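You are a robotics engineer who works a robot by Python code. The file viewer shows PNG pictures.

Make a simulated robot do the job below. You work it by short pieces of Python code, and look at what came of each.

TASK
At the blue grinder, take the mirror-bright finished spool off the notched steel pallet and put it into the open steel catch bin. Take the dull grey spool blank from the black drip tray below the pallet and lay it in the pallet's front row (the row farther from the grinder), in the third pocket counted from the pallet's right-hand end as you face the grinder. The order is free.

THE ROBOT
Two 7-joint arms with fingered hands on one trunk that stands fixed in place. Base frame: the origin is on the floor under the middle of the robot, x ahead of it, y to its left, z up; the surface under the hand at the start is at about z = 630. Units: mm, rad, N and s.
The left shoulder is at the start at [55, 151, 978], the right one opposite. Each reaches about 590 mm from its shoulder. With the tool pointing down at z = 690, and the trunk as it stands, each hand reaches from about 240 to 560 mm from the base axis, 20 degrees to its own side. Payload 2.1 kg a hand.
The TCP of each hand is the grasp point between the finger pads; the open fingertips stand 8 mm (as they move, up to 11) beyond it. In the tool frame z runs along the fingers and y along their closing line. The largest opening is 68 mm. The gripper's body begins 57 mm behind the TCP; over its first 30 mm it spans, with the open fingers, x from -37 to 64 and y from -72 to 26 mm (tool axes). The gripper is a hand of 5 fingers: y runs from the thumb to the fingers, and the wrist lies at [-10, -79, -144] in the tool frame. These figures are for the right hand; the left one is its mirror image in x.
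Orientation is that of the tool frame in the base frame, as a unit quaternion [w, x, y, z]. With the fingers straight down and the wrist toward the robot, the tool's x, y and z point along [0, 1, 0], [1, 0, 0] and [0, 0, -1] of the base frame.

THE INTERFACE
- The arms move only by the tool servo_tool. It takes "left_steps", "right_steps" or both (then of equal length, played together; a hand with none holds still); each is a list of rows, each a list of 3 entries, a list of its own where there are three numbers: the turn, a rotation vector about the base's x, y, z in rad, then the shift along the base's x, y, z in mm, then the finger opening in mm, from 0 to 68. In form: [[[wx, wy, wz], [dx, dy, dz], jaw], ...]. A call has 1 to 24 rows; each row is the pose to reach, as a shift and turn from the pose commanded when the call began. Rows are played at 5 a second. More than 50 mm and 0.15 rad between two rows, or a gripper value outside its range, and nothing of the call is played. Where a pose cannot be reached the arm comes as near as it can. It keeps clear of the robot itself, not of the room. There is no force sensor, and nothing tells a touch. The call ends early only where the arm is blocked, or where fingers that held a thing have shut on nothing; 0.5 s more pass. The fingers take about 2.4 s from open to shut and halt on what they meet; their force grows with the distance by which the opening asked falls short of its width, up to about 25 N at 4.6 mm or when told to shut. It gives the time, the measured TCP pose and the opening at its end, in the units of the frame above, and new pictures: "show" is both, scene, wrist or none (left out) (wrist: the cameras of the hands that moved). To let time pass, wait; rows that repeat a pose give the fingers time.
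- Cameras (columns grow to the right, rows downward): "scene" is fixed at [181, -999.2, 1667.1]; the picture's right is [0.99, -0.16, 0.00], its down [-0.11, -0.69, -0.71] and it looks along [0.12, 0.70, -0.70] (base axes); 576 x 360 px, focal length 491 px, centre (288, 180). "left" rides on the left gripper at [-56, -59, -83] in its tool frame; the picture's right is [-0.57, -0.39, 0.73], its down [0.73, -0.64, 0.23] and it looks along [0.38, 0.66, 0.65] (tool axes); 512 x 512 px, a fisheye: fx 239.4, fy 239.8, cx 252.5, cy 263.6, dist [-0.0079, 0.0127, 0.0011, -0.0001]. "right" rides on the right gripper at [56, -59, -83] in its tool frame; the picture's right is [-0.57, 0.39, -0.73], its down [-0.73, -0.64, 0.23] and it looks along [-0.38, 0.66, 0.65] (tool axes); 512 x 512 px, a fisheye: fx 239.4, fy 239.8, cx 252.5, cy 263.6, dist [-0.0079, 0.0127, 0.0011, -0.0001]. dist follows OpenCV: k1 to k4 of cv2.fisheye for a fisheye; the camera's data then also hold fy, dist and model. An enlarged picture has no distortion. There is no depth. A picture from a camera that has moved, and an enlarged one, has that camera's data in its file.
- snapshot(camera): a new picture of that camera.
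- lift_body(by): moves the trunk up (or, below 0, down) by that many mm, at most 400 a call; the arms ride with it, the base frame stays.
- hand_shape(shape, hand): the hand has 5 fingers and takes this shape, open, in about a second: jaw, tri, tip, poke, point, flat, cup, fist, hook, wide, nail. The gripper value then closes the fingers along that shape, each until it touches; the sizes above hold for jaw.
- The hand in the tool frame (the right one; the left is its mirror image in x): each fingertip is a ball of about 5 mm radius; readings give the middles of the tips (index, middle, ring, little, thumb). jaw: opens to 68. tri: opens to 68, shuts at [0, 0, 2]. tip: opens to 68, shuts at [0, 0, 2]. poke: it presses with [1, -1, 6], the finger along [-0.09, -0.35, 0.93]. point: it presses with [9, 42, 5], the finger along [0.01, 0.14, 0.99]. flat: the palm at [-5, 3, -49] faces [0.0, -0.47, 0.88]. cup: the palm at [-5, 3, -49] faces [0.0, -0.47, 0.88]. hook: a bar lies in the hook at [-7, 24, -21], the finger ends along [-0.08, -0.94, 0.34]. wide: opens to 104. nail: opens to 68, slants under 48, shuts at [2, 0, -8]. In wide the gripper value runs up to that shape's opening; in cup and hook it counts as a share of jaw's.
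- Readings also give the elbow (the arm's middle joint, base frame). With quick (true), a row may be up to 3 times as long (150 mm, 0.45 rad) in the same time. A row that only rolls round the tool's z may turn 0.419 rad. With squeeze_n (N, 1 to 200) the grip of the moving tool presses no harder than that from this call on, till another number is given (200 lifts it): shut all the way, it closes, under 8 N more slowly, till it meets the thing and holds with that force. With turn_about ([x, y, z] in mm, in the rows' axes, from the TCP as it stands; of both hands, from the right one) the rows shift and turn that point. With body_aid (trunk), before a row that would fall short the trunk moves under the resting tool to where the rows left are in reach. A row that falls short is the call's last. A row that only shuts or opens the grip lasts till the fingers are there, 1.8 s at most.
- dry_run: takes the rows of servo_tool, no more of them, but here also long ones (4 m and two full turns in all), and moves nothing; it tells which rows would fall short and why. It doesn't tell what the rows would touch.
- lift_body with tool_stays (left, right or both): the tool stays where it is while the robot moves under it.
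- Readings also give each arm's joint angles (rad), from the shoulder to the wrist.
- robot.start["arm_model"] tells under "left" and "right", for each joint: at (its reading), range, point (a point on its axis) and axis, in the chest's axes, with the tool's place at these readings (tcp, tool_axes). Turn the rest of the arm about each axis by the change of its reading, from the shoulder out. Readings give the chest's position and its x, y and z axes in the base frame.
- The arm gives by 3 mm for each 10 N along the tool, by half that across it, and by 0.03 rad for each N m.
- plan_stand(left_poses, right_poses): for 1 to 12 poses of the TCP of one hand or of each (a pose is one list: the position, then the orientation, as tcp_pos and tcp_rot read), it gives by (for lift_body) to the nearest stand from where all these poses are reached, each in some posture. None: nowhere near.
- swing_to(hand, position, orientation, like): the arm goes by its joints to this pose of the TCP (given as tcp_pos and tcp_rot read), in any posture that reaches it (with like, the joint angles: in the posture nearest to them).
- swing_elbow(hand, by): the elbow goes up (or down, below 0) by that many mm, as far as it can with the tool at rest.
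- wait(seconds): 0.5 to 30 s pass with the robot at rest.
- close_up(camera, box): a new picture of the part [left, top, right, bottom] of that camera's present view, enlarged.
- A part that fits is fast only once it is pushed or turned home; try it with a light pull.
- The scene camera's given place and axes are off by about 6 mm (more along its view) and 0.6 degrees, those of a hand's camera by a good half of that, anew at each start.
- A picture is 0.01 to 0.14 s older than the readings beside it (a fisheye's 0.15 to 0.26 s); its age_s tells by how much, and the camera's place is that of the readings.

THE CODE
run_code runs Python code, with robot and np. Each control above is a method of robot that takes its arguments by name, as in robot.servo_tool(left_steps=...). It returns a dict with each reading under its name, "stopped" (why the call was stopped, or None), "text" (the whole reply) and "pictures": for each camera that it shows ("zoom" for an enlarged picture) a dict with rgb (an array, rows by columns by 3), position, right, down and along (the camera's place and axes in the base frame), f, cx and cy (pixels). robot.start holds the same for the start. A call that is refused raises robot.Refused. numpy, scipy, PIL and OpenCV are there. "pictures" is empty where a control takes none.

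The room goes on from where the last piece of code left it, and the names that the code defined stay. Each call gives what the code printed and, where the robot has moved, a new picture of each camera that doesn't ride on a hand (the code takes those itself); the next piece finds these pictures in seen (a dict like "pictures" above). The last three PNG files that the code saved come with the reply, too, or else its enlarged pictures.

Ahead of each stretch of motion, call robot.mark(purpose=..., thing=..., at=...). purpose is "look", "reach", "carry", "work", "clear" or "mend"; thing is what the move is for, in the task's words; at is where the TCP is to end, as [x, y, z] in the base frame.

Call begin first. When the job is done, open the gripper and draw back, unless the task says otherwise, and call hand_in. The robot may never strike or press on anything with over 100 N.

Request:
begin()

```text
The code runs in /workdir/runs/start0.
time_s: 0.0
left_tcp_pos: [329.3, -18.7, 1080.2]
left_tcp_rot: [-0.001, 0.707, 0.707, 0.002]
left_grip_width: 67.6
left_shape: jaw
left_fingertips: [[-4.6, 37.1, 2.0], [6.5, 39.1, 2.9], [18.2, 38.5, -0.4], [28.2, 36.9, -12.6], [0.0, -38.9, 0.9]]
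left_joint angles: [2.311, 0.148, -1.101, 1.447, 1.442, -2.018, 1.255]
left_elbow: [229.5, 159.8, 1108.5]
right_tcp_pos: [256.3, -312.0, 1021.1]
right_tcp_rot: [-0.001, 0.707, 0.707, -0.001]
right_grip_width: 67.8
right_shape: jaw
right_fingertips: [[3.6, 37.7, 2.3], [-7.1, 39.2, 2.9], [-18.1, 38.4, -0.1], [-28.2, 36.7, -11.9], [-0.4, -38.6, 1.3]]
right_joint angles: [0.124, 1.571, 1.045, 1.943, 1.705, -1.909, 0.391]
right_elbow: [69.0, -368.7, 999.5]
trunk travel left (down, up): [-220.0, 684.0]
chest position: [38.7, -2.6, 980.1]
chest axes: [[0.9874, 0.0003, -0.1584], [0.0, 1.0, 0.002], [0.1584, -0.002, 0.9874]]
at 0 s; pictures: scene
```

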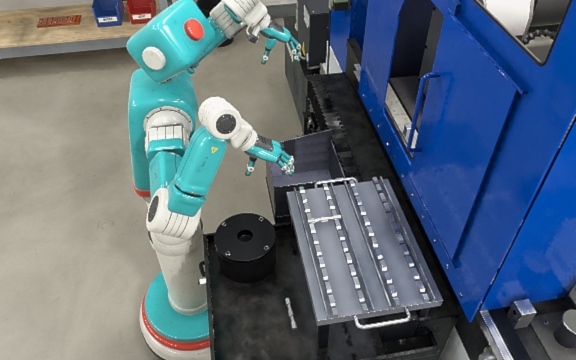

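```python
from PIL import Image
import json
print({k:v for k,v in robot.start.items() if k not in('pictures',)})
sc=robot.start['pictures']['scene']
print({k:v for k,v in sc.items() if k!='rgb'})
def save(p,n): Image.fromarray(p['rgb']).save(n)
z1=robot.close_up(camera='scene',box=[240,110,460,350])['pictures']['zoom']; save(z1,'z1.png'); print(z1['rgb'].shape)
l=robot.snapshot(camera='left')['pictures']['left']; save(l,'l.png')
r=robot.snapshot(camera='right')['pictures']['right']; save(r,'r.png')
print({k:v for k,v in r.items() if k!='rgb'})
```

```text
{'stopped': None, 'text': 'time_s: 0.0\nleft_tcp_pos: [329.3, -18.7, 1080.2]\nleft_tcp_rot: [-0.001, 0.707, 0.707, 0.002]\nleft_grip_width: 67.6\nleft_shape: jaw\nleft_fingertips: [[-4.6, 37.1, 2.0], [6.5, 39.1, 2.9], [18.2, 38.5, -0.4], [28.2, 36.9, -12.6], [0.0, -38.9, 0.9]]\nleft_joint angles: [2.311, 0.148, -1.101, 1.447, 1.442, -2.018, 1.255]\nleft_elbow: [229.5, 159.8, 1108.5]\nright_tcp_pos: [256.3, -312.0, 1021.1]\nright_tcp_rot: [-0.001, 0.707, 0.707, -0.001]\nright_grip_width: 67.8\nright_shape: jaw\nright_fingertips: [[3.6, 37.7, 2.3], [-7.1, 39.2, 2.9], [-18.1, 38.4, -0.1], [-28.2, 36.7, -11.9], [-0.4, -38.6, 1.3]]\nright_joint angles: [0.124, 1.571, 1.045, 1.943, 1.705, -1.909, 0.391]\nright_elbow: [69.0, -368.7, 999.5]\ntrunk travel left (down, up): [-220.0, 684.0]\nchest position: [38.7, -2.6, 980.1]\nchest axes: [[0.9874, 0.0003, -0.1584], [0.0, 1.0, 0.002], [0.1584, -0.002, 0.9874]]', 'time_s': 0.0, 'left_tcp_pos': [329.3, -18.7, 1080.2], 'left_tcp_rot': [-0.001, 0.707, 0.707, 0.002], 'left_grip_width': 67.6, 'left_shape': 'jaw', 'left_fingertips': [[-4.6, 37.1, 2.0], [6.5, 39.1, 2.9], [18.2, 38.5, -0.4], [28.2, 36.9, -12.6], [0.0, -38.9, 0.9]], 'left_joint angles': [2.311, 0.148, -1.101, 1.447, 1.442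, -2.018, 1.255], 'left_elbow': [229.5, 159.8, 1108.5], 'right_tcp_pos': [256.3, -312.0, 1021.1], 'right_tcp_rot': [-0.001, 0.707, 0.707, -0.001], 'right_grip_width': 67.8, 'right_shape': 'jaw', 'right_fingertips': [[3.6, 37.7, 2.3], [-7.1, 39.2, 2.9], [-18.1, 38.4, -0.1], [-28.2, 36.7, -11.9], [-0.4, -38.6, 1.3]], 'right_joint angles': [0.124, 1.571, 1.045, 1.943, 1.705, -1.909, 0.391], 'right_elbow': [69.0, -368.7, 999.5], 'trunk travel left (down, up)': [-220.0, 684.0], 'chest position': [38.7, -2.6, 980.1], 'chest axes': [[0.9874, 0.0003, -0.1584], [0.0, 1.0, 0.002], [0.1584, -0.002, 0.9874]], 'arm_model': {'left': {'at': [2.31134, 0.14853, -1.10165, 1.44758, 1.44129, -2.01673, 1.25507], 'range': [[-1.15192, 2.96706], [-0.40143, 2.56563], [-2.56563, 2.56563], [0.03491, 2.51327], [-2.86234, 2.86234], [-2.00713, 2.00713], [-3.00197, 3.00197]], 'point': [[16.2, 93.6, -0.4], [16.2, 152.8, -0.5], [63.9, 162.6, 43.4], [169.8, 163.0, 156.6], [181.1, 114.3, 204.5], [164.8, -3.1, 273.5], [204.6, -3.2, 235.5]], 'axis': [[-0.0003, -1.0, 0.002], [-0.6776, 0.0017, 0.7354], [-0.7274, -0.1491, -0.6698], [0.6535, -0.4486, -0.6097], [0.1185, 0.8562, -0.5029], [-0.657, -0.3121, -0.6862], [-0.7228, 0.0021, 0.691]], 'slides': [False, False, False, False, False, False, False], 'tcp': [266.2, -13.4, 144.3], 'tool_axes': [[0.0003, 1.0, -0.0027], [0.9869, 0.0001, 0.1614], [0.1614, -0.0028, -0.9869]]}, 'right': {'at': [0.12305, 1.57045, 1.04493, 1.94168, 1.70606, -1.90991, 0.39165], 'range': [[-1.15192, 2.96706], [-0.40143, 2.56563], [-2.56563, 2.56563], [0.03491, 2.51327], [-2.86234, 2.86234], [-2.00713, 2.00713], [-3.00197, 3.00197]], 'point': [[16.1, -89.7, 0.0], [16.1, -148.9, 0.1], [16.1, -214.4, 0.2], [25.9, -367.3, 23.8], [52.8, -367.4, 87.7], [102.5, -317.5, 205.4], [142.2, -317.7, 167.3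]], 'axis': [[-0.0003, -1.0, 0.002], [-0.9919, 0.0001, -0.1267], [-0.0003, -1.0, 0.0017], [-0.9215, 0.0009, 0.3884], [0.3621, 0.3638, 0.8582], [0.2635, -0.9231, 0.2802], [0.7227, -0.0035, -0.6912]], 'slides': [False, False, False, False, False, False, False], 'tcp': [203.9, -308.3, 76.1], 'tool_axes': [[0.0003, 1.0, -0.0047], [0.9869, 0.0005, 0.1612], [0.1612, -0.0047, -0.9869]]}}}
{'position': array([ 181. , -999.2, 1667.1]), 'right': array([ 0.9865, -0.1635,  0.    ]), 'down': array([-0.1147, -0.692 , -0.7127]), 'along': array([ 0.1165,  0.7031, -0.7015]), 'f': 490.9, 'cx': 288.0, 'cy': 180.0, 'age_s': 0.071}
(360, 576, 3)
{'position': array([ 197.1, -256.5, 1104.1]), 'right': array([ 0.3877, -0.5661,  0.7275]), 'down': array([-0.6404, -0.7331, -0.2292]), 'along': array([ 0.663 , -0.377 , -0.6467]), 'f': 239.4, 'cx': 252.5, 'cy': 263.6, 'fy': 239.8, 'dist': array([-0.0079,  0.0127,  0.0011, -0.0001]), 'model': 'fisheye', 'age_s': 0.164}
at 0 s; pictures: z1.png, l.png, r.png
```

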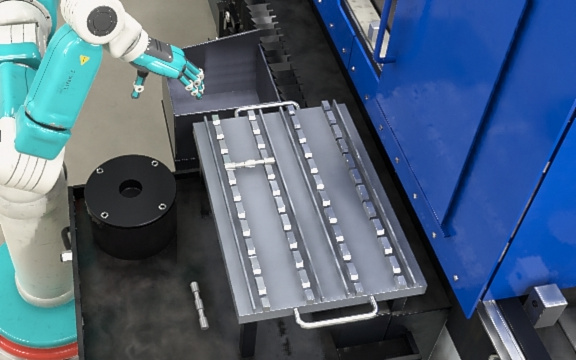

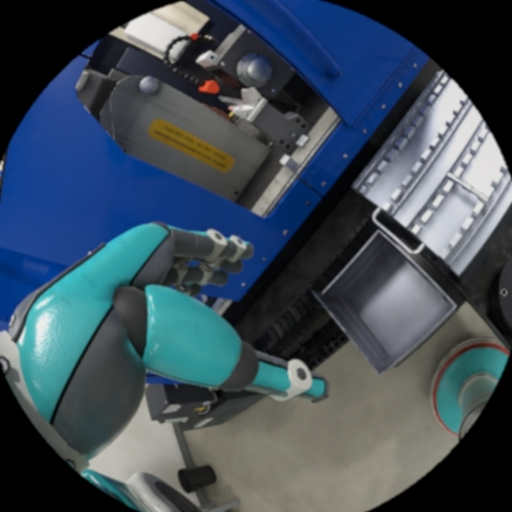

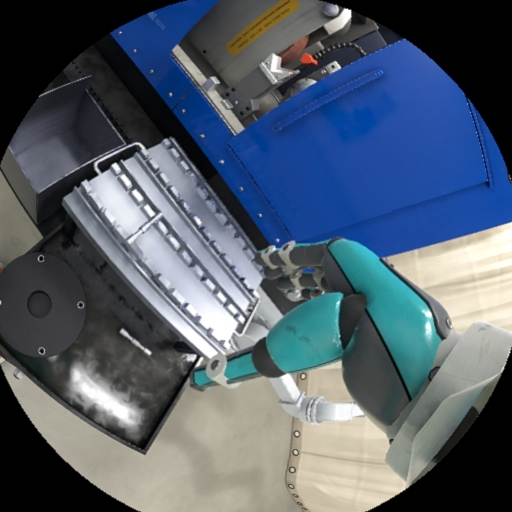

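```python
def cu(cam,box,n):
    z=robot.close_up(camera=cam,box=box)['pictures']['zoom']; save(z,n); print(n,z['rgb'].shape,{k:v for k,v in z.items() if k!='rgb'}); return z
s1=cu('scene',[280,172,376,232],'s1.png')
s2=cu('scene',[290,222,386,282],'s2.png')
s3=cu('scene',[280,272,376,332],'s3.png')
```

```text
s1.png (360, 576, 3) {'position': array([ 181. , -999.2, 1667.1]), 'right': array([ 0.9865, -0.1635,  0.    ]), 'down': array([-0.1147, -0.692 , -0.7127]), 'along': array([ 0.1165,  0.7031, -0.7015]), 'f': 2945.4, 'cx': 48.0, 'cy': 48.0, 'age_s': 0.071}
s2.png (360, 576, 3) {'position': array([ 181. , -999.2, 1667.1]), 'right': array([ 0.9865, -0.1635,  0.    ]), 'down': array([-0.1147, -0.692 , -0.7127]), 'along': array([ 0.1165,  0.7031, -0.7015]), 'f': 2945.4, 'cx': -12.0, 'cy': -252.0, 'age_s': 0.071}
s3.png (360, 576, 3) {'position': array([ 181. , -999.2, 1667.1]), 'right': array([ 0.9865, -0.1635,  0.    ]), 'down': array([-0.1147, -0.692 , -0.7127]), 'along': array([ 0.1165,  0.7031, -0.7015]), 'f': 2945.4, 'cx': 48.0, 'cy': -552.0, 'age_s': 0.071}
at 0 s; pictures: s1.png, s2.png, s3.png
```

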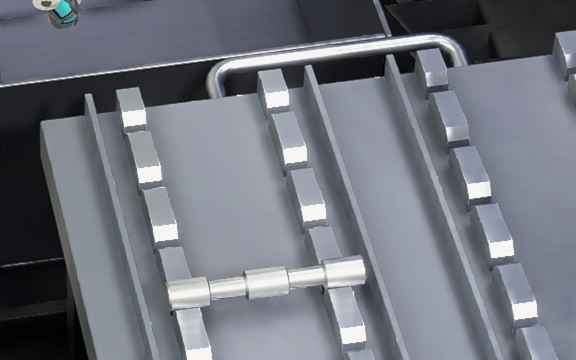

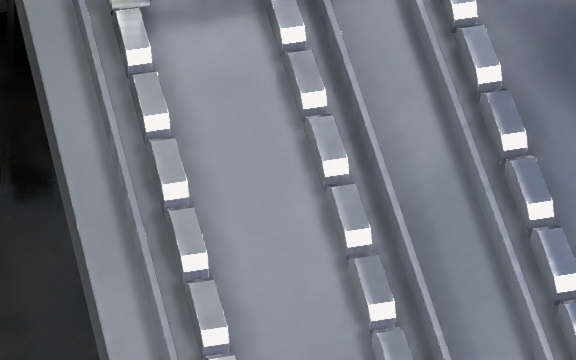

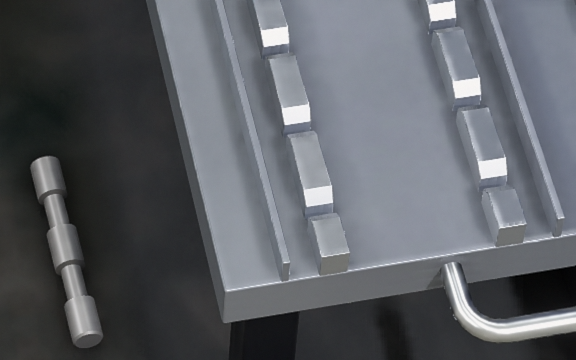

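```python
r1=cu('right',[100,185,190,275],'r1.png')
r2=cu('right',[95,300,180,385],'r2.png')
r3=cu('right',[50,130,290,370],'r3.png')
```

```text
r1.png (512, 512, 3) {'position': array([ 197.1, -256.5, 1104.1]), 'right': array([ 0.3877, -0.5661,  0.7275]), 'down': array([-0.6404, -0.7331, -0.2292]), 'along': array([ 0.663 , -0.377 , -0.6467]), 'f': 1009.5, 'cx': 781.9, 'cy': 429.3, 'age_s': 0.164}
r2.png (512, 512, 3) {'position': array([ 197.1, -256.5, 1104.1]), 'right': array([ 0.3877, -0.5661,  0.7275]), 'down': array([-0.6404, -0.7331, -0.2292]), 'along': array([ 0.663 , -0.377 , -0.6467]), 'f': 930.8, 'cx': 805.3, 'cy': -127.7, 'age_s': 0.164}
r3.png (512, 512, 3) {'position': array([ 197.1, -256.5, 1104.1]), 'right': array([ 0.3877, -0.5661,  0.7275]), 'down': array([-0.6404, -0.7331, -0.2292]), 'along': array([ 0.663 , -0.377 , -0.6467]), 'f': 336.6, 'cx': 448.2, 'cy': 292.6, 'age_s': 0.164}
at 0 s; pictures: r1.png, r2.png, r3.png
```

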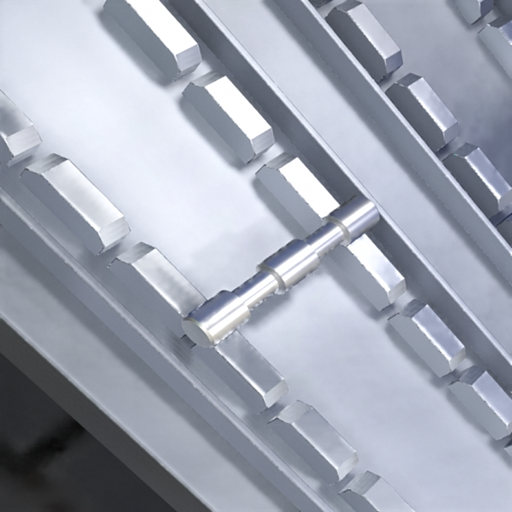

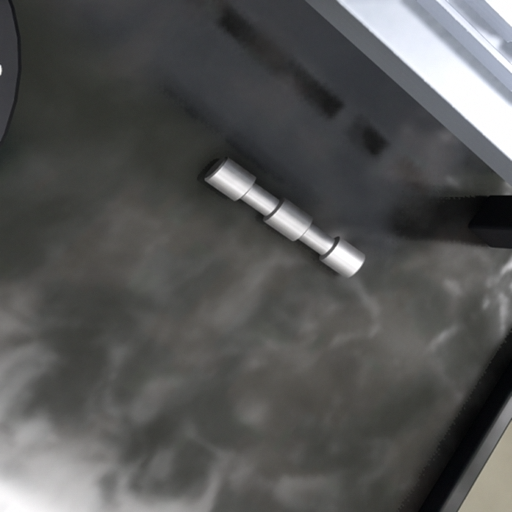

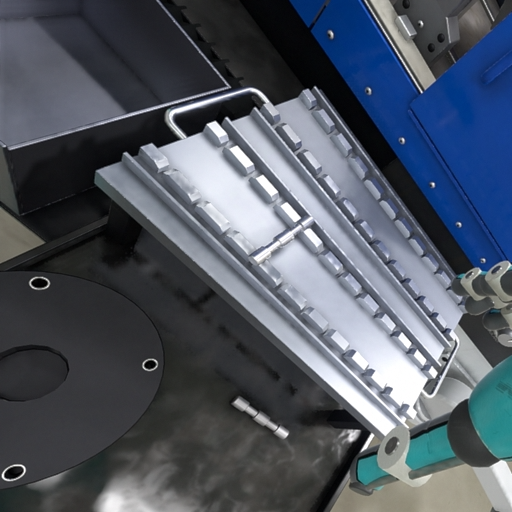

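```python
l1=cu('left',[430,140,512,222],'l1.png')
l2=cu('left',[305,205,475,375],'l2.png')
r4=cu('right',[160,265,265,370],'r4.png')
def ray(p,u,v):
    if p.get('model')=='fisheye':
        import cv2
        K=np.array([[p['f'],0,p['cx']],[0,p['fy'],p['cy']],[0,0,1.]])
        x,y=cv2.fisheye.undistortPoints(np.array([[[u,v]]],float),K,np.array(p['dist'],float))[0,0]
    else:
        x=(u-p['cx'])/p['f']; y=(v-p['cy'])/p['f']
    d=x*np.array(p['right'])+y*np.array(p['down'])+np.array(p['along'])
    return np.array(p['position'],float),d/np.linalg.norm(d)
def tri(*obs):
    A=np.zeros((3,3));b=np.zeros(3);rs=[]
    for p,u,v in obs:
        o,d=ray(p,u,v);M=np.eye(3)-np.outer(d,d);A+=M;b+=M@o;rs.append((o,M))
    X=np.linalg.solve(A,b)
    return X.round(1),[round(float(np.linalg.norm(M@(X-o))),1) for o,M in rs]
def onz(p,u,v,z):
    o,d=ray(p,u,v);return (o+d*(z-o[2])/d[2]).round(1)
def proj(p,X):
    d=np.array(X,float)-p['position'];c=np.array([d@p['right'],d@p['down'],d@p['along']])
    if p.get('model')=='fisheye':
        rr=np.hypot(c[0],c[1]);th=np.arctan2(rr,c[2]);k=p['dist']
        t=th*(1+k[0]*th**2+k[1]*th**4+k[2]*th**6+k[3]*th**8)
        return np.array([p['cx']+p['f']*t*c[0]/rr,p['cy']+p['fy']*t*c[1]/rr])
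    return np.array([p['cx']+p['f']*c[0]/c[2],p['cy']+p['f']*c[1]/c[2]])
print('fin mid',tri((s1,266,282),(r1,290,265)))
print('fin near land',tri((s1,189,293),(r1,219,318)))
print('fin far land',tri((s1,344,273),(r1,355,217)))
print('blank mid',tri((s3,65,247),(r2,288,220)))
print('blank a',tri((s3,48,178),(r2,230,179)))
print('blank b',tri((s3,84,320),(r2,344,258)))
print('pallet corner near left',tri((s1,41,122),(r3,96,171)))
```

```text
l1.png (512, 512, 3) {'position': array([ 269.1,  -73.1, 1162. ]), 'right': array([-0.388 , -0.5648, -0.7283]), 'down': array([-0.6406,  0.7335, -0.2274]), 'along': array([ 0.6626,  0.3783, -0.6463]), 'f': 265.7, 'cx': -57.8, 'cy': 569.5, 'age_s': 0.156}
l2.png (512, 512, 3) {'position': array([ 269.1,  -73.1, 1162. ]), 'right': array([-0.388 , -0.5648, -0.7283]), 'down': array([-0.6406,  0.7335, -0.2274]), 'along': array([ 0.6626,  0.3783, -0.6463]), 'f': 402.9, 'cx': -90.5, 'cy': 177.9, 'age_s': 0.156}
r4.png (512, 512, 3) {'position': array([ 197.1, -256.5, 1104.1]), 'right': array([ 0.3877, -0.5661,  0.7275]), 'down': array([-0.6404, -0.7331, -0.2292]), 'along': array([ 0.663 , -0.377 , -0.6467]), 'f': 1028.0, 'cx': 452.3, 'cy': -6.3, 'age_s': 0.164}
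fin mid (array([ 393.8, -250.5,  775.2]), [0.6, 0.6])
fin near land (array([ 362.5, -250.5,  774.4]), [0.6, 0.6])
fin far land (array([ 425.8, -250.9,  775.5]), [0.9, 0.9])
blank mid (array([ 286.3, -398.9,  622.6]), [1.0, 1.0])
blank a (array([ 285.1, -366.9,  622.4]), [0.7, 0.7])
blank b (array([ 288.1, -431.3,  622.5]), [1.2, 1.2])
pallet corner near left (array([ 322.8, -132.2,  759.1]), [1.5, 1.5])
at 0 s; pictures: l1.png, l2.png, r4.png
```

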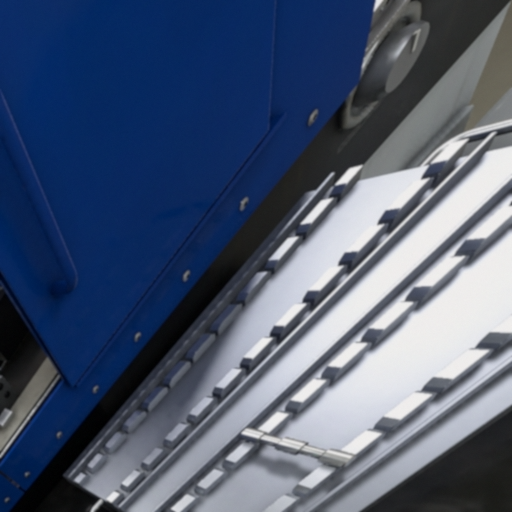

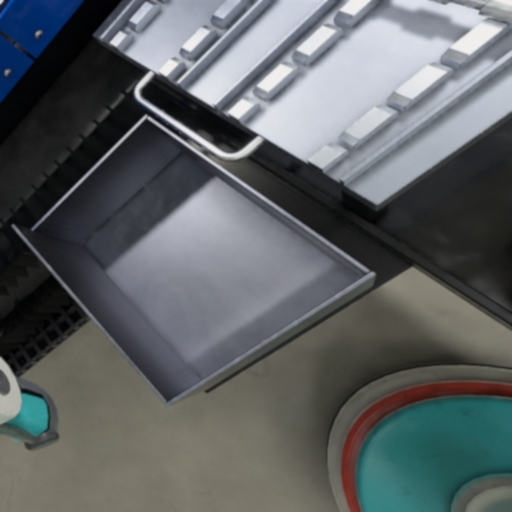

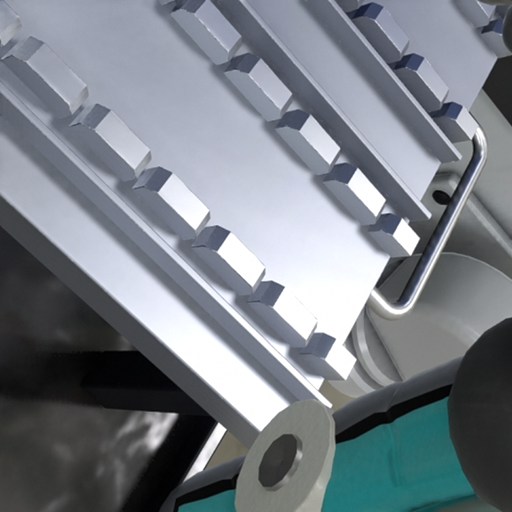

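```python
import cv2
def topview(p,z,x0,x1,y0,y1,s=4):
    # image: up = +x, right = -y
    ys=np.arange(y1,y0,-1/s);xs=np.arange(x1,x0,-1/s)
    Y,X=np.meshgrid(ys,xs);P=np.stack([X,Y,np.full_like(X,z)],-1)-p['position']
    c=np.stack([P@p['right'],P@p['down'],P@p['along']],-1)
    if p.get('model')=='fisheye':
        rr=np.hypot(c[...,0],c[...,1]);th=np.arctan2(rr,c[...,2]);k=p['dist']
        t=th*(1+k[0]*th**2+k[1]*th**4+k[2]*th**6+k[3]*th**8)
        u=p['cx']+p['f']*t*c[...,0]/rr;v=p['cy']+p['fy']*t*c[...,1]/rr
    else:
        u=p['cx']+p['f']*c[...,0]/c[...,2];v=p['cy']+p['f']*c[...,1]/c[...,2]
    im=cv2.remap(p['rgb'],u.astype('f4'),v.astype('f4'),cv2.INTER_CUBIC).copy()
    for y in range(int(np.ceil(y0/20))*20,int(y1),20):
        cv2.line(im,(int((y1-y)*s),0),(int((y1-y)*s),8),(255,0,0),1);cv2.putText(im,str(y),(int((y1-y)*s)-16,20),0,0.35,(255,0,0),1)
    for x in range(int(np.ceil(x0/20))*20,int(x1),20):
        cv2.line(im,(0,int((x1-x)*s)),(8,int((x1-x)*s)),(255,0,0),1);cv2.putText(im,str(x),(10,int((x1-x)*s)+4),0,0.35,(255,0,0),1)
    return im
s4=cu('scene',[240,170,496,330],'s4.png')
s5=cu('scene',[250,120,378,200],'s5.png')
r5=cu('right',[0,70,160,230],'r5.png')
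a=topview(s4,778,310,480,-500,-110,2.5);b=topview(r3,778,310,480,-500,-110,2.5)
Image.fromarray(np.vstack([a,b])).save('top.png')
```

```text
s4.png (360, 576, 3) {'position': array([ 181. , -999.2, 1667.1]), 'right': array([ 0.9865, -0.1635,  0.    ]), 'down': array([-0.1147, -0.692 , -0.7127]), 'along': array([ 0.1165,  0.7031, -0.7015]), 'f': 1104.5, 'cx': 108.0, 'cy': 22.5, 'age_s': 0.071}
s5.png (360, 576, 3) {'position': array([ 181. , -999.2, 1667.1]), 'right': array([ 0.9865, -0.1635,  0.    ]), 'down': array([-0.1147, -0.692 , -0.7127]), 'along': array([ 0.1165,  0.7031, -0.7015]), 'f': 2209.1, 'cx': 171.0, 'cy': 270.0, 'age_s': 0.071}
r5.png (512, 512, 3) {'position': array([ 197.1, -256.5, 1104.1]), 'right': array([ 0.3877, -0.5661,  0.7275]), 'down': array([-0.6404, -0.7331, -0.2292]), 'along': array([ 0.663 , -0.377 , -0.6467]), 'f': 256.5, 'cx': 549.9, 'cy': 549.9, 'age_s': 0.164}
at 0 s; pictures: s5.png, r5.png, top.png
```

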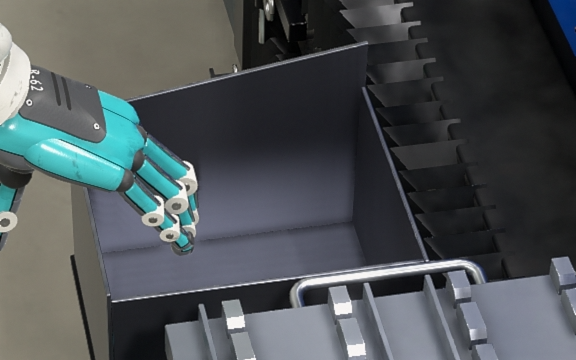

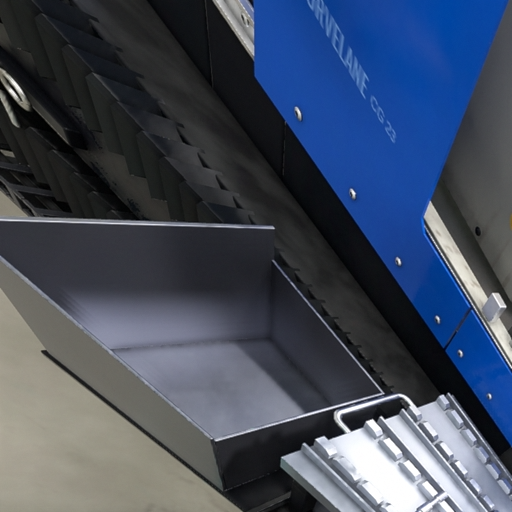

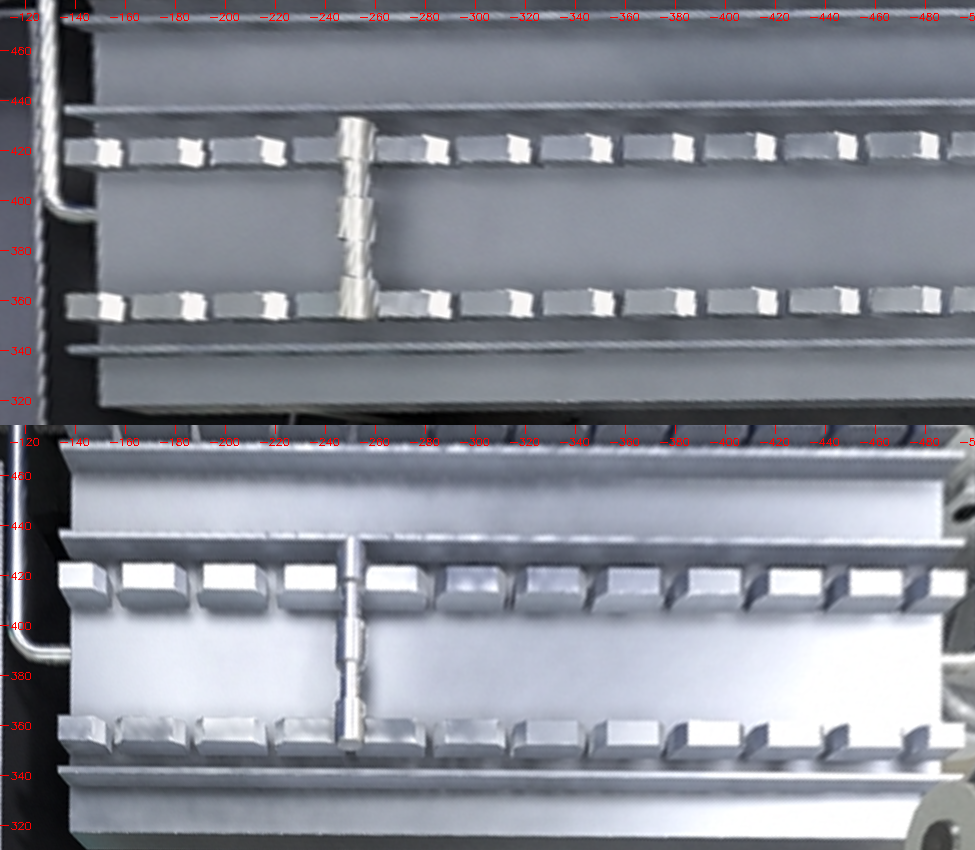

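```python
print('rim near right',tri((s5,109,301),(r5,214,441),(l2,374,275)))
print('rim far right',tri((s5,427,260),(r5,385,394),(l2,147,116)))
print('rim far left',tri((s5,365,88),(r5,273,260),(l2,32,230)))
print('back top far',tri((s5,367,42),(r5,274,227),(l2,13,226)))
print('floor far left',tri((s5,353,220),(r5,270,338),(l2,85,245)))
print('back top near',onz(l2,168,404,760))
print('pallet corner',tri((s1,41,122),(r3,96,171),(l2,377,207)))
from scipy.spatial.transform import Rotation as Ro
R0=np.array([[0,1,0],[1,0,0],[0,0,-1.]]).T
def Rz(d): return Ro.from_euler('z',d,degrees=True).as_matrix()
def Rx(d): return Ro.from_euler('x',d,degrees=True).as_matrix()
def Ry(d): return Ro.from_euler('y',d,degrees=True).as_matrix()
def q(R):
    x,y,z,w=Ro.from_matrix(R).as_quat();return [float(w),float(x),float(y),float(z)]
def Rq(qq): return Ro.from_quat([qq[1],qq[2],qq[3],qq[0]]).as_matrix()
for name,h,P,R in [('fin L-90','left',[394,-250,775],Rz(-90)@R0),('fin R+90','right',[394,-250,775],Rz(90)@R0),('fin R-90','right',[394,-250,775],Rz(-90)@R0),
  ('blank','right',[286,-399,624],R0),('place+90','right',[394,-413,775],Rz(90)@R0),('place-90','right',[394,-413,775],Rz(-90)@R0)]:
    print(name,robot.plan_stand(**{h+'_poses':[P+q(R)]})['text'])
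```

```text
rim near right (array([291.7, -99.7, 752.9]), [2.5, 5.1, 6.5])
rim far right (array([ 482.3, -100.6,  753.7]), [1.3, 2.8, 4.0])
rim far left (array([484. ,  63.5, 751.5]), [0.3, 3.8, 3.7])
back top far (array([483.6,  64.2, 788.6]), [0.6, 4.4, 3.8])
floor far left (array([478.9,  59.2, 637.9]), [2.8, 4.3, 7.0])
back top near [286.6  65.4 760. ]
pallet corner (array([ 319.1, -133.4,  761.4]), [2.5, 4.1, 5.9])
fin L-90 by: None
fin R+90 by: -100.0
fin R-90 by: 0.0
blank by: -100.0
place+90 by: None
place-90 by: -100.0
at 0 s; pictures: scene
```

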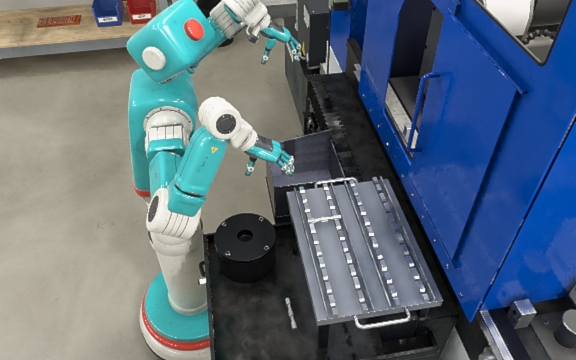

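```python
from scipy.optimize import least_squares
AM=robot.start['arm_model']
def fk(h,qv,cp,ca):
    m=AM[h];R=np.eye(3);t=np.zeros(3);pts=[]
    for i in range(7):
        p=np.array(m['point'][i]);a=np.array(m['axis'][i]);a=a/np.linalg.norm(a)
        pts.append(R@p+t)
        Ri=Ro.from_rotvec(a*(qv[i]-m['at'][i])).as_matrix()
        t=t+R@(p-Ri@p);R=R@Ri
    C=np.array(ca).T
    return C@(R@np.array(m['tcp'])+t)+cp, C@R@np.array(m['tool_axes']).T, [C@p+cp for p in pts]
S=robot.start
print(fk('right',S['right_joint angles'],np.array(S['chest position']),S['chest axes']))
def ik(h,P,R,cp,ca,q0,w=0.5):
    m=AM[h];lo,hi=np.array(m['range']).T
    def f(x):
        p,r,_=fk(h,x,cp,ca);return np.r_[p-P,200*Ro.from_matrix(r@R.T).as_rotvec(),w*(x-q0)]
    s=least_squares(f,np.clip(q0,lo+1e-3,hi-1e-3),bounds=(lo,hi));return s.x,np.linalg.norm(s.fun[:6])
cp0=np.array(S['chest position']);ca0=S['chest axes'];q0=np.array(S['right_joint angles'])
np.set_printoptions(precision=2,suppress=True,linewidth=160)
def row(P0,Ra,P,R,j): return [Ro.from_matrix(R@Ra.T).as_rotvec().tolist(),(np.array(P,float)-P0).tolist(),float(j)]
Pr=np.array(S['right_tcp_pos']);Rr=Rq(S['right_tcp_rot'])
for name,P,R in [('fin R+90',[394,-250,775],Rz(90)@R0),('fin R-90',[394,-250,775],Rz(-90)@R0),
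  ('blank',[286,-399,624],R0),('place+90',[394,-413,775],Rz(90)@R0),('place-90',[394,-413,775],Rz(-90)@R0),
  ('bin0',[410,-30,648],R0),('bin0 top',[410,-30,790],R0),('bin45',[400,0,648],Rz(45)@R0),('bin90',[400,10,648],Rz(90)@R0),('bin0 tilt',[390,-30,648],Ry(20)@R0)]:
    print('==',name,robot.plan_stand(right_poses=[P+q(R)])['text'])
    print(robot.dry_run(right_steps=[row(Pr,Rr,P,R,40)])['text'])
    for h in (0,-100,-160):
        x,e=ik('right',np.array(P),R,cp0+[0,0,h],ca0,q0);print(h,x,round(e,1),fk('right',x,cp0+[0,0,h],ca0)[2][3])
```

```text
(array([ 252.17738017, -310.9080441 , 1022.64149712]), array([[-0.00104797,  0.99998976,  0.0050896 ],
       [ 1.00000023,  0.00109107, -0.00498409],
       [-0.00499872,  0.0050864 , -0.99999075]]), [array([ 54.59714, -92.29517, 977.37036]), array([  54.61299993, -151.49537   ,  977.3507139 ]), array([  54.62999108, -216.99557838,  977.3544763 ]), array([  68.02548455, -369.92779254,  998.89674234]), array([ 104.64838586, -370.0230174 , 1057.76808814]), array([ 172.21960628, -320.11405726, 1166.19823944]), array([ 205.48285384, -320.30696815, 1122.36427948])])
== fin R+90 by: -100.0
every row is in reach
right fingertips at the last pose, as now bent (base frame): [[388.0, -211.0, 774.0], [399.0, -210.0, 773.0], [410.0, -210.0, 776.0], [420.0, -212.0, 788.0], [392.0, -288.0, 775.0]]
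0 [ 1.05  0.61 -0.18  0.96  1.21 -1.93 -1.57] 0.0 [ 211.99 -272.69  883.  ]
-100 [-1.15  2.21  1.28  0.99  2.39 -1.57 -1.53] 0.0 [ 201.6  -311.82  909.59]
-160 [-1.06  2.29  1.4   0.83  2.34 -1.77 -1.45] 0.0 [ 208.91 -299.01  870.08]
== fin R-90 by: 0.0
every row is in reach
right fingertips at the last pose, as now bent (base frame): [[396.0, -287.0, 774.0], [385.0, -288.0, 773.0], [374.0, -288.0, 776.0], [364.0, -286.0, 788.0], [392.0, -210.0, 775.0]]
0 [ 1.35  0.78 -1.27  1.55  0.79 -2.01  2.18] 0.0 [ 217.82 -287.42  920.36]
-100 [-0.84  2.45  0.88  1.57  1.52 -1.72  2.27] 0.0 [ 215.36 -275.1   962.41]
-160 [-0.69  2.5   0.88  1.47  1.61 -1.82  2.13] 0.0 [ 205.29 -266.62  928.68]
== blank by: -100.0
every row is in reach
right fingertips at the last pose, as now bent (base frame): [[322.0, -394.0, 623.0], [323.0, -405.0, 622.0], [323.0, -416.0, 625.0], [321.0, -426.0, 637.0], [245.0, -398.0, 624.0]]
0 [-0.09  0.74  0.37  1.3   1.16 -0.83 -0.63] 0.0 [  39.86 -305.91  821.47]
-100 [-0.27  0.88  0.64  1.68  1.16 -1.1  -0.33] 0.0 [  20.21 -329.5   752.89]
-160 [-0.26  0.95  0.8   1.79  1.2  -1.31 -0.24] 0.0 [  25.64 -339.49  707.  ]
== place+90 by: None
right hand would fall short: row 1 (row 1: joint 1, 5 at its end (1 is at the shoulder); short by 75.0 mm and 0.384 rad; no clear posture reaches the last pose from here; with body_aid the robot looks for a place from which the rows are in reach)
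right fingertips at the last pose, as now bent (base frame): [[388.0, -374.0, 774.0], [399.0, -373.0, 773.0], [410.0, -373.0, 776.0], [420.0, -375.0, 788.0], [392.0, -451.0, 775.0]]
0 [ 1.41  0.79 -0.12  0.24  0.83 -1.83 -2.22] 53.2 [ 210.52 -304.75  953.53]
-100 [ 1.73  0.83 -0.48  0.24  1.03 -2.01 -2.1 ] 53.1 [ 209.99 -305.4   900.47]
-160 [-0.98  2.3   0.75  0.24  2.65 -1.92 -2.08] 61.2 [ 206.02 -302.66  868.12]
== place-90 by: -100.0
every row is in reach
right fingertips at the last pose, as now bent (base frame): [[396.0, -450.0, 774.0], [385.0, -451.0, 773.0], [374.0, -451.0, 776.0], [364.0, -449.0, 788.0], [392.0, -373.0, 775.0]]
0 [ 0.94  0.74 -0.25  1.14  0.08 -1.74  1.3 ] 0.0 [ 189.32 -293.6   877.26]
-100 [ 1.24  0.79 -0.33  1.16  0.08 -1.97  1.14] 0.0 [ 207.46 -300.39  824.16]
-160 [-0.74  2.25  0.82  1.04  1.36 -1.61  1.54] 0.0 [ 183.35 -310.41  898.13]
== bin0 by: -100.0
every row is in reach
right fingertips at the last pose, as now bent (base frame): [[446.0, -25.0, 647.0], [447.0, -36.0, 646.0], [447.0, -47.0, 649.0], [445.0, -57.0, 661.0], [369.0, -29.0, 648.0]]
0 [ 0.56  0.06 -0.62  1.43 -0.1  -1.2   0.65] 0.0 [ 160.02 -149.91  784.36]
-100 [-1.15  2.57  0.93  1.96  0.8  -0.88  1.76] 48.5 [ 246.07 -253.45  913.35]
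-160 [-1.15  2.57  1.16  1.95  0.98 -1.08  1.59] 27.6 [ 246.3  -251.02  858.55]
== bin0 top by: 0.0
right hand would fall short: row 1 (row 1: joint 1, 2 at its end (1 is at the shoulder); short by 41.0 mm and 0.0 rad; another posture of the arm reaches the last pose; with body_aid the robot looks for a place from which the rows are in reach)
right fingertips at the last pose, as now bent (base frame): [[446.0, -25.0, 789.0], [447.0, -36.0, 788.0], [447.0, -47.0, 791.0], [445.0, -57.0, 803.0], [369.0, -29.0, 790.0]]
0 [-1.15  2.57  1.09  1.95  0.93 -1.02  1.64] 32.7 [ 246.31 -251.68 1016.87]
-100 [-1.15  2.57  1.49  1.89  1.16 -1.35  1.37] 18.1 [ 245.25 -249.29  926.75]
-160 [-1.02  2.57  1.57  1.82  1.32 -1.42  1.26] 23.3 [ 236.5  -249.22  892.95]
== bin45 by: -100.0
every row is in reach
right fingertips at the last pose, as now bent (base frame): [[422.0, 30.0, 647.0], [431.0, 23.0, 646.0], [439.0, 16.0, 649.0], [444.0, 7.0, 661.0], [371.0, -27.0, 648.0]]
0 [ 0.62  0.09 -0.56  1.34  0.49 -1.07 -0.3 ] 0.0 [ 171.17 -157.92  790.98]
-100 [-1.15  2.57  0.9   1.88  0.98 -0.41  0.95] 42.5 [ 245.99 -253.84  912.71]
-160 [-1.15  2.57  1.13  1.84  1.29 -0.62  0.68] 19.2 [ 246.31 -251.29  857.83]
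== bin90 by: -200.0
every row is in reach
right fingertips at the last pose, as now bent (base frame): [[394.0, 49.0, 647.0], [405.0, 50.0, 646.0], [416.0, 50.0, 649.0], [426.0, 48.0, 661.0], [398.0, -28.0, 648.0]]
0 [ 0.91 -0.06 -0.43  0.76  0.88 -1.3  -1.35] 0.0 [ 220.23 -128.74  834.49]
-100 [ 0.98  0.06 -0.52  1.21  1.   -1.58 -0.98] 0.0 [ 230.3  -152.19  745.09]
-160 [-1.15  2.57  1.11  1.65  2.28 -0.64 -0.88] 41.9 [ 246.32 -251.49  857.33]
== bin0 tilt by: -100.0
every row is in reach
right fingertips at the last pose, as now bent (base frame): [[423.0, -25.0, 634.0], [424.0, -36.0, 633.0], [425.0, -47.0, 636.0], [427.0, -57.0, 648.0], [351.0, -29.0, 661.0]]
0 [ 0.73  0.04 -0.64  1.26  0.2  -1.47  0.59] 0.0 [ 191.36 -145.83  805.23]
-100 [-1.15  2.57  0.99  1.86  1.3  -0.88  1.4 ] 51.4 [ 246.21 -252.69  914.73]
-160 [-1.15  2.57  1.22  1.82  1.42 -1.12  1.29] 34.7 [ 246.23 -250.55  859.98]
at 0 s; pictures: scene
```

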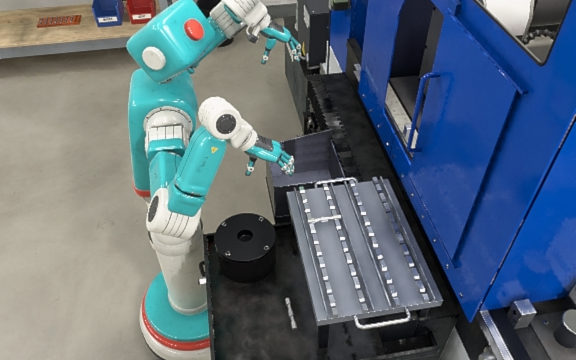

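```python
s6=cu('scene',[190,200,318,280],'s6.png')
r6=cu('right',[0,240,130,370],'r6.png')
s7=cu('scene',[130,90,322,210],'s7.png')
d=robot.dry_run(right_steps=[row(Pr,Rr,[286,-399,624],R0,40)]);print(d)
```

```text
s6.png (360, 576, 3) {'position': array([ 181. , -999.2, 1667.1]), 'right': array([ 0.99, -0.16,  0.  ]), 'down': array([-0.11, -0.69, -0.71]), 'along': array([ 0.12,  0.7 , -0.7 ]), 'f': 2209.1, 'cx': 441.0, 'cy': -90.0, 'age_s': 0.071}
r6.png (512, 512, 3) {'position': array([ 197.1, -256.5, 1104.1]), 'right': array([ 0.39, -0.57,  0.73]), 'down': array([-0.64, -0.73, -0.23]), 'along': array([ 0.66, -0.38, -0.65]), 'f': 222.0, 'cx': 475.8, 'cy': 35.9, 'age_s': 0.164}
s7.png (360, 576, 3) {'position': array([ 181. , -999.2, 1667.1]), 'right': array([ 0.99, -0.16,  0.  ]), 'down': array([-0.11, -0.69, -0.71]), 'along': array([ 0.12,  0.7 , -0.7 ]), 'f': 1472.7, 'cx': 474.0, 'cy': 270.0, 'age_s': 0.071}
{'stopped': None, 'text': 'every row is in reach\nright fingertips at the last pose, as now bent (base frame): [[322.0, -394.0, 623.0], [323.0, -405.0, 622.0], [323.0, -416.0, 625.0], [321.0, -426.0, 637.0], [245.0, -398.0, 624.0]]', 'every row is in reach': '', 'right fingertips at the last pose, as now bent (base frame)': [[322.0, -394.0, 623.0], [323.0, -405.0, 622.0], [323.0, -416.0, 625.0], [321.0, -426.0, 637.0], [245.0, -398.0, 624.0]], 'pictures': {}}
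at 0 s; pictures: scene, s6.png, r6.png, s7.png
```

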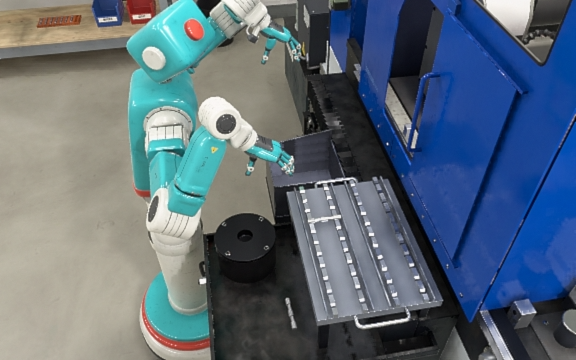

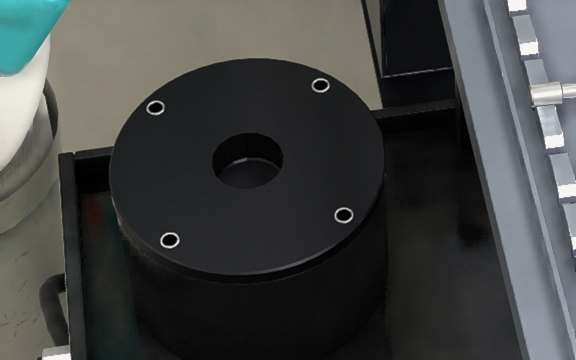

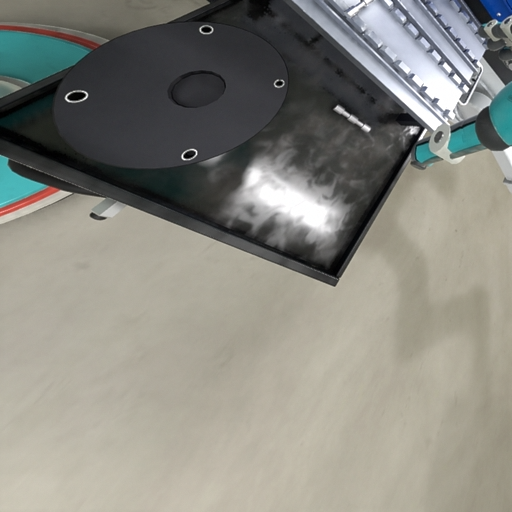

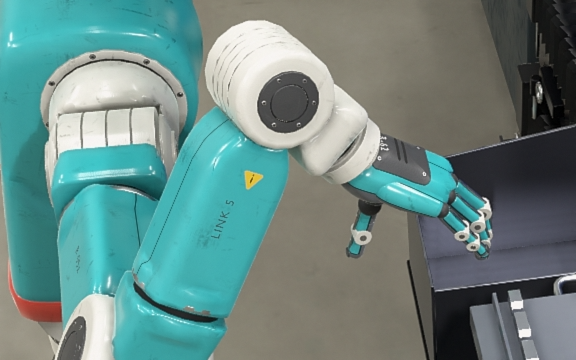

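```python
for a,b in [((155,107),(76,96)),((320,85),(206,30)),((344,215),(279,84)),((170,240),(189,155))]:
    print(tri((s6,*a),(r6,*b)))
print([onz(s6,*p,710) for p in [(110,170),(384,160),(248,274),(250,58)]])
print('tray corner',onz(r6,337,285,640))
_,_,pts=fk('right',q0,cp0,ca0)
for p in pts+[Pr]: print(p,proj(s7,p))
print('thumb',proj(s7,Pr+Rr@np.array(S['right_fingertips'][4])),proj(r,Pr+Rr@np.array(S['right_fingertips'][4])))
print('mm per px at wrist',(pts[5]-s7['position'])@s7['along']/s7['f'])
```

```text
(array([ 155.2, -169.4,  708.6]), [1.1, 1.1])
(array([ 249.4, -172. ,  713.5]), [1.2, 1.2])
(array([ 249.5, -266.4,  713.6]), [0.2, 0.2])
(array([ 155.4, -265.5,  710.6]), [0.0, 0.0])
[array([ 126.4, -211.8,  710. ]), array([ 276.5, -229.5,  710. ]), array([ 194.3, -294. ,  710. ]), array([ 211. , -142.2,  710. ])]
tray corner [  95.3 -545.3  640. ]
[ 54.6  -92.3  977.37] [110.77 108.32]
[  54.61 -151.5   977.35] [109.98 158.66]
[  54.63 -217.    977.35] [109.03 219.12]
[  68.03 -369.93  998.9 ] [122.5  358.11]
[ 104.65 -370.02 1057.77] [169.19 283.07]
[ 172.22 -320.11 1166.2 ] [261.07  70.88]
[ 205.48 -320.31 1122.36] [325.68 125.91]
[ 256.3 -312.  1021.1] [414.67 232.95]
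thumb [354.94 241.49] [199.99 378.17]
mm per px at wrist 0.5621138015238758
at 0 s; pictures: none, as the robot has not moved
```

```python
from scipy.interpolate import PchipInterpolator
from scipy.spatial.transform import Slerp
st=dict(S)
def cur(): return np.array(st['right_tcp_pos'],float),Rq(st['right_tcp_rot'])
jaw=68.
def plan(wps,v=36.,w=0.11,nmin=3,start=None):
    P0,Ra=cur() if start is None else start
    K=[np.r_[0,0,0,0,0,0,jaw]]+[np.r_[Ro.from_matrix(R@Ra.T).as_rotvec(),np.array(P,float)-P0,j] for P,R,j in wps]
    K=np.array(K);d=np.maximum(np.linalg.norm(np.diff(K[:,3:6],axis=0),axis=1)/v,np.linalg.norm(np.diff(K[:,:3],axis=0),axis=1)/w)+1e-6
    s=np.r_[0,np.cumsum(d)];f=PchipInterpolator(s,K)
    n=max(nmin,int(np.ceil(s[-1]))+2)
    wt=np.ones(n);wt[0]=wt[-1]=0.35
    if n>4: wt[1]=wt[-2]=0.75
    u=np.cumsum(wt)/wt.sum()*s[-1]
    return [[x[:3].tolist(),x[3:6].tolist(),float(np.clip(x[6],0,68))] for x in f(u)]
views=[]
def go(rows,**kw):
    global st,jaw
    o=robot.servo_tool(right_steps=rows,**kw);st=o;jaw=rows[-1][2]
    print('stopped',o['stopped']);print('\n'.join(l for l in o['text'].split('\n') if not l.startswith('left_')))
    return o
robot.mark(purpose='reach',thing='dull grey spool blank',at=[286,-399,624])
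st=robot.hand_shape(shape='tri',hand='right');print(st['text'])
rows=plan([([250,-385,830],R0,46),([258,-398,730],R0,38)])
print(len(rows),robot.dry_run(right_steps=rows)['text'])
```

```text
time_s: 0.9
left_tcp_pos: [328.9, -18.6, 1079.8]
left_tcp_rot: [-0.002, 0.707, 0.707, 0.001]
left_grip_width: 67.6
left_shape: jaw
left_fingertips: [[-4.6, 37.1, 2.0], [6.5, 39.1, 2.9], [18.2, 38.5, -0.4], [28.2, 36.9, -12.6], [0.0, -38.9, 0.9]]
left_joint angles: [2.311, 0.148, -1.101, 1.45, 1.443, -2.018, 1.257]
left_elbow: [229.5, 159.8, 1108.5]
right_tcp_pos: [256.8, -312.0, 1021.4]
right_tcp_rot: [-0.001, 0.707, 0.707, -0.001]
right_grip_width: 64.4
right_shape: tri
right_fingertips: [[6.1, 38.2, 2.5], [-6.4, 39.2, 3.2], [-16.4, -5.0, -34.7], [-23.5, -5.5, -36.1], [-0.4, -38.6, 1.3]]
right_joint angles: [0.122, 1.574, 1.044, 1.937, 1.707, -1.908, 0.391]
right_elbow: [69.8, -371.0, 999.5]
trunk travel left (down, up): [-220.0, 684.0]
chest position: [38.7, -2.6, 980.1]
chest axes: [[0.9874, 0.0003, -0.1584], [0.0, 1.0, 0.002], [0.1584, -0.002, 0.9874]]
11 every row is in reach
right fingertips at the last pose, as now bent (base frame): [[294.0, -391.0, 729.0], [295.0, -403.0, 728.0], [251.0, -413.0, 766.0], [250.0, -421.0, 767.0], [217.0, -397.0, 729.0]]
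at 1 s; pictures: scene
```

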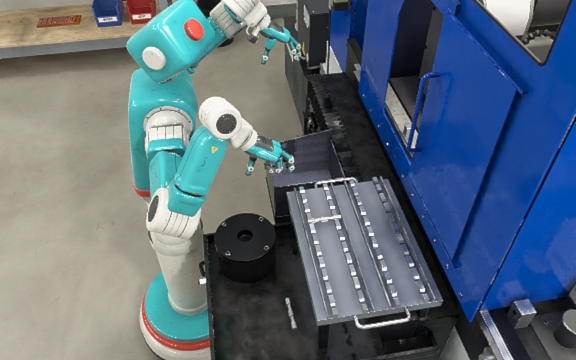

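```python
o=go(rows)
def zoom_at(pic,X,half,n,cam='right'):
    u,v=proj(pic,X);u=int(round(np.clip(u,half,512-half)));v=int(round(np.clip(v,half,512-half)))
    z=robot.close_up(camera=cam,box=[u-half,v-half,u+half,v+half])['pictures']['zoom'];save(z,n);z['tcp']=cur();return z
A0=robot.snapshot(camera='right')['pictures']['right'];save(A0,'a0.png');A0['tcp']=cur()
A1=zoom_at(A0,[286,-399,623],62,'a1.png')
A2=zoom_at(A0,[380,-413,772],55,'a2.png')
print(proj(A1,[286.3,-398.9,622.6]))
```

```text
stopped None
time_s: 4.2
right_tcp_pos: [255.2, -397.1, 731.6]
right_tcp_rot: [-0.001, 0.707, 0.707, -0.001]
right_grip_width: 37.7
right_shape: tri
right_fingertips: [[5.9, 24.4, 2.9], [-6.4, 23.7, 2.7], [-15.5, -3.8, -36.2], [-23.5, -5.1, -39.8], [0.3, -24.1, 2.2]]
right_joint angles: [-0.281, 0.689, 0.845, 1.819, 1.096, -1.302, -0.431]
right_elbow: [2.2, -303.9, 828.5]
right joints allow a turn about the tool's z of: [4.363, -2.793]
trunk travel left (down, up): [-220.0, 684.0]
chest position: [38.4, -2.5, 979.9]
chest axes: [[0.9874, 0.0003, -0.1582], [0.0, 1.0, 0.0019], [0.1582, -0.0019, 0.9874]]
[291.78 234.58]
at 4 s; pictures: scene, a0.png, a1.png, a2.png
```

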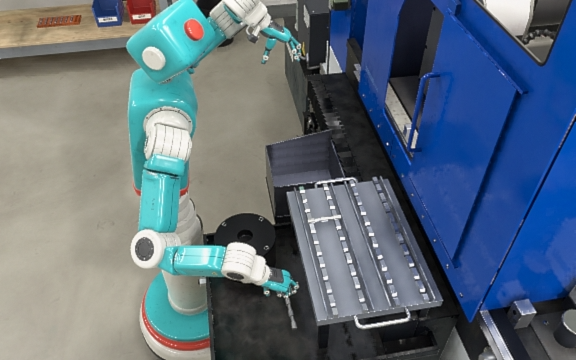

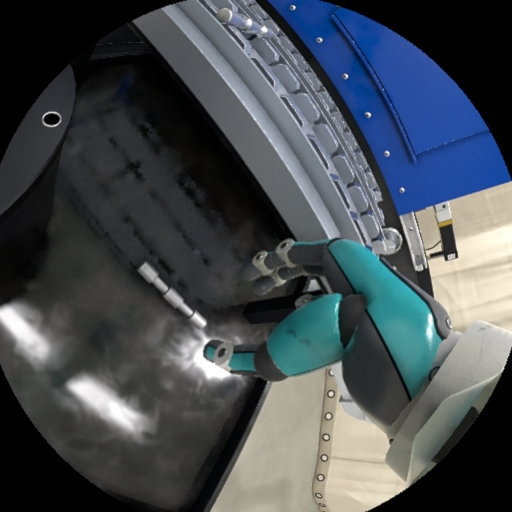

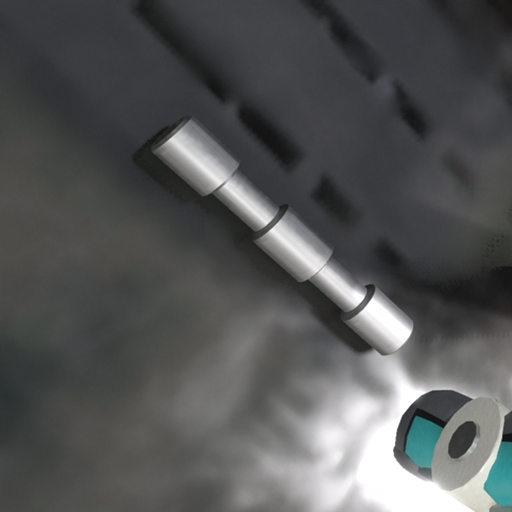

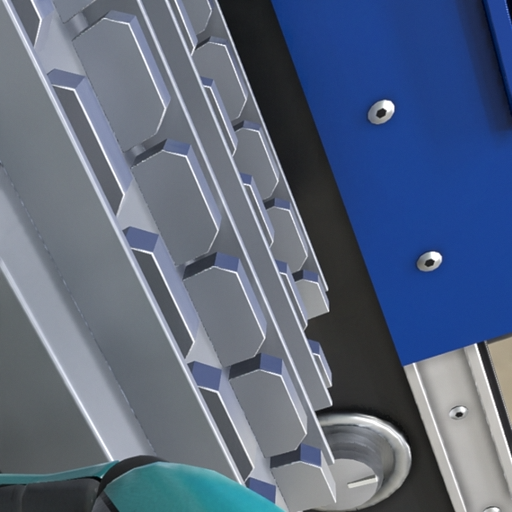

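```python
A3=zoom_at(A0,[394,-250,775],45,'a3.png')
A4=zoom_at(A0,[249.5,-266,712],43,'a4.png')
s8=cu('scene',[230,255,326,315],'s8.png')
print(tri((A1,295,246),(r2,288,220)),tri((A1,295,246),(s3,65,247)),tri((A1,295,246),(s3,65,247),(r2,288,220)))
P,R=cur()
for t in st['right_fingertips']: print(proj(s8,P+R@np.array(t)),proj(A1,P+R@np.array(t)),proj(A0,P+R@np.array(t)))
```

```text
s8.png (360, 576, 3) {'position': array([ 181. , -999.2, 1667.1]), 'right': array([ 0.99, -0.16,  0.  ]), 'down': array([-0.11, -0.69, -0.71]), 'along': array([ 0.12,  0.7 , -0.7 ]), 'f': 2945.4, 'cx': 348.0, 'cy': -450.0, 'age_s': 0.098}
(array([ 285.8, -401. ,  619.9]), [1.2, 1.2]) (array([ 285.6, -400.5,  624.2]), [1.7, 1.7]) (array([ 285.6, -399.8,  623.2]), [1.9, 1.7, 1.1])
[342.24 185.63] [560.39 140.38] [249.5  267.92]
[345.76 213.67] [601.65 196.28] [261.85 284.66]
[274.17 185.6 ] [810.18 357.05] [320.6  329.33]
[273.68 199.46] [867.56 407.67] [334.79 341.73]
[215.04 215.53] [435.63 427.51] [214.19 349.45]
at 4 s; pictures: a3.png, a4.png, s8.png
```

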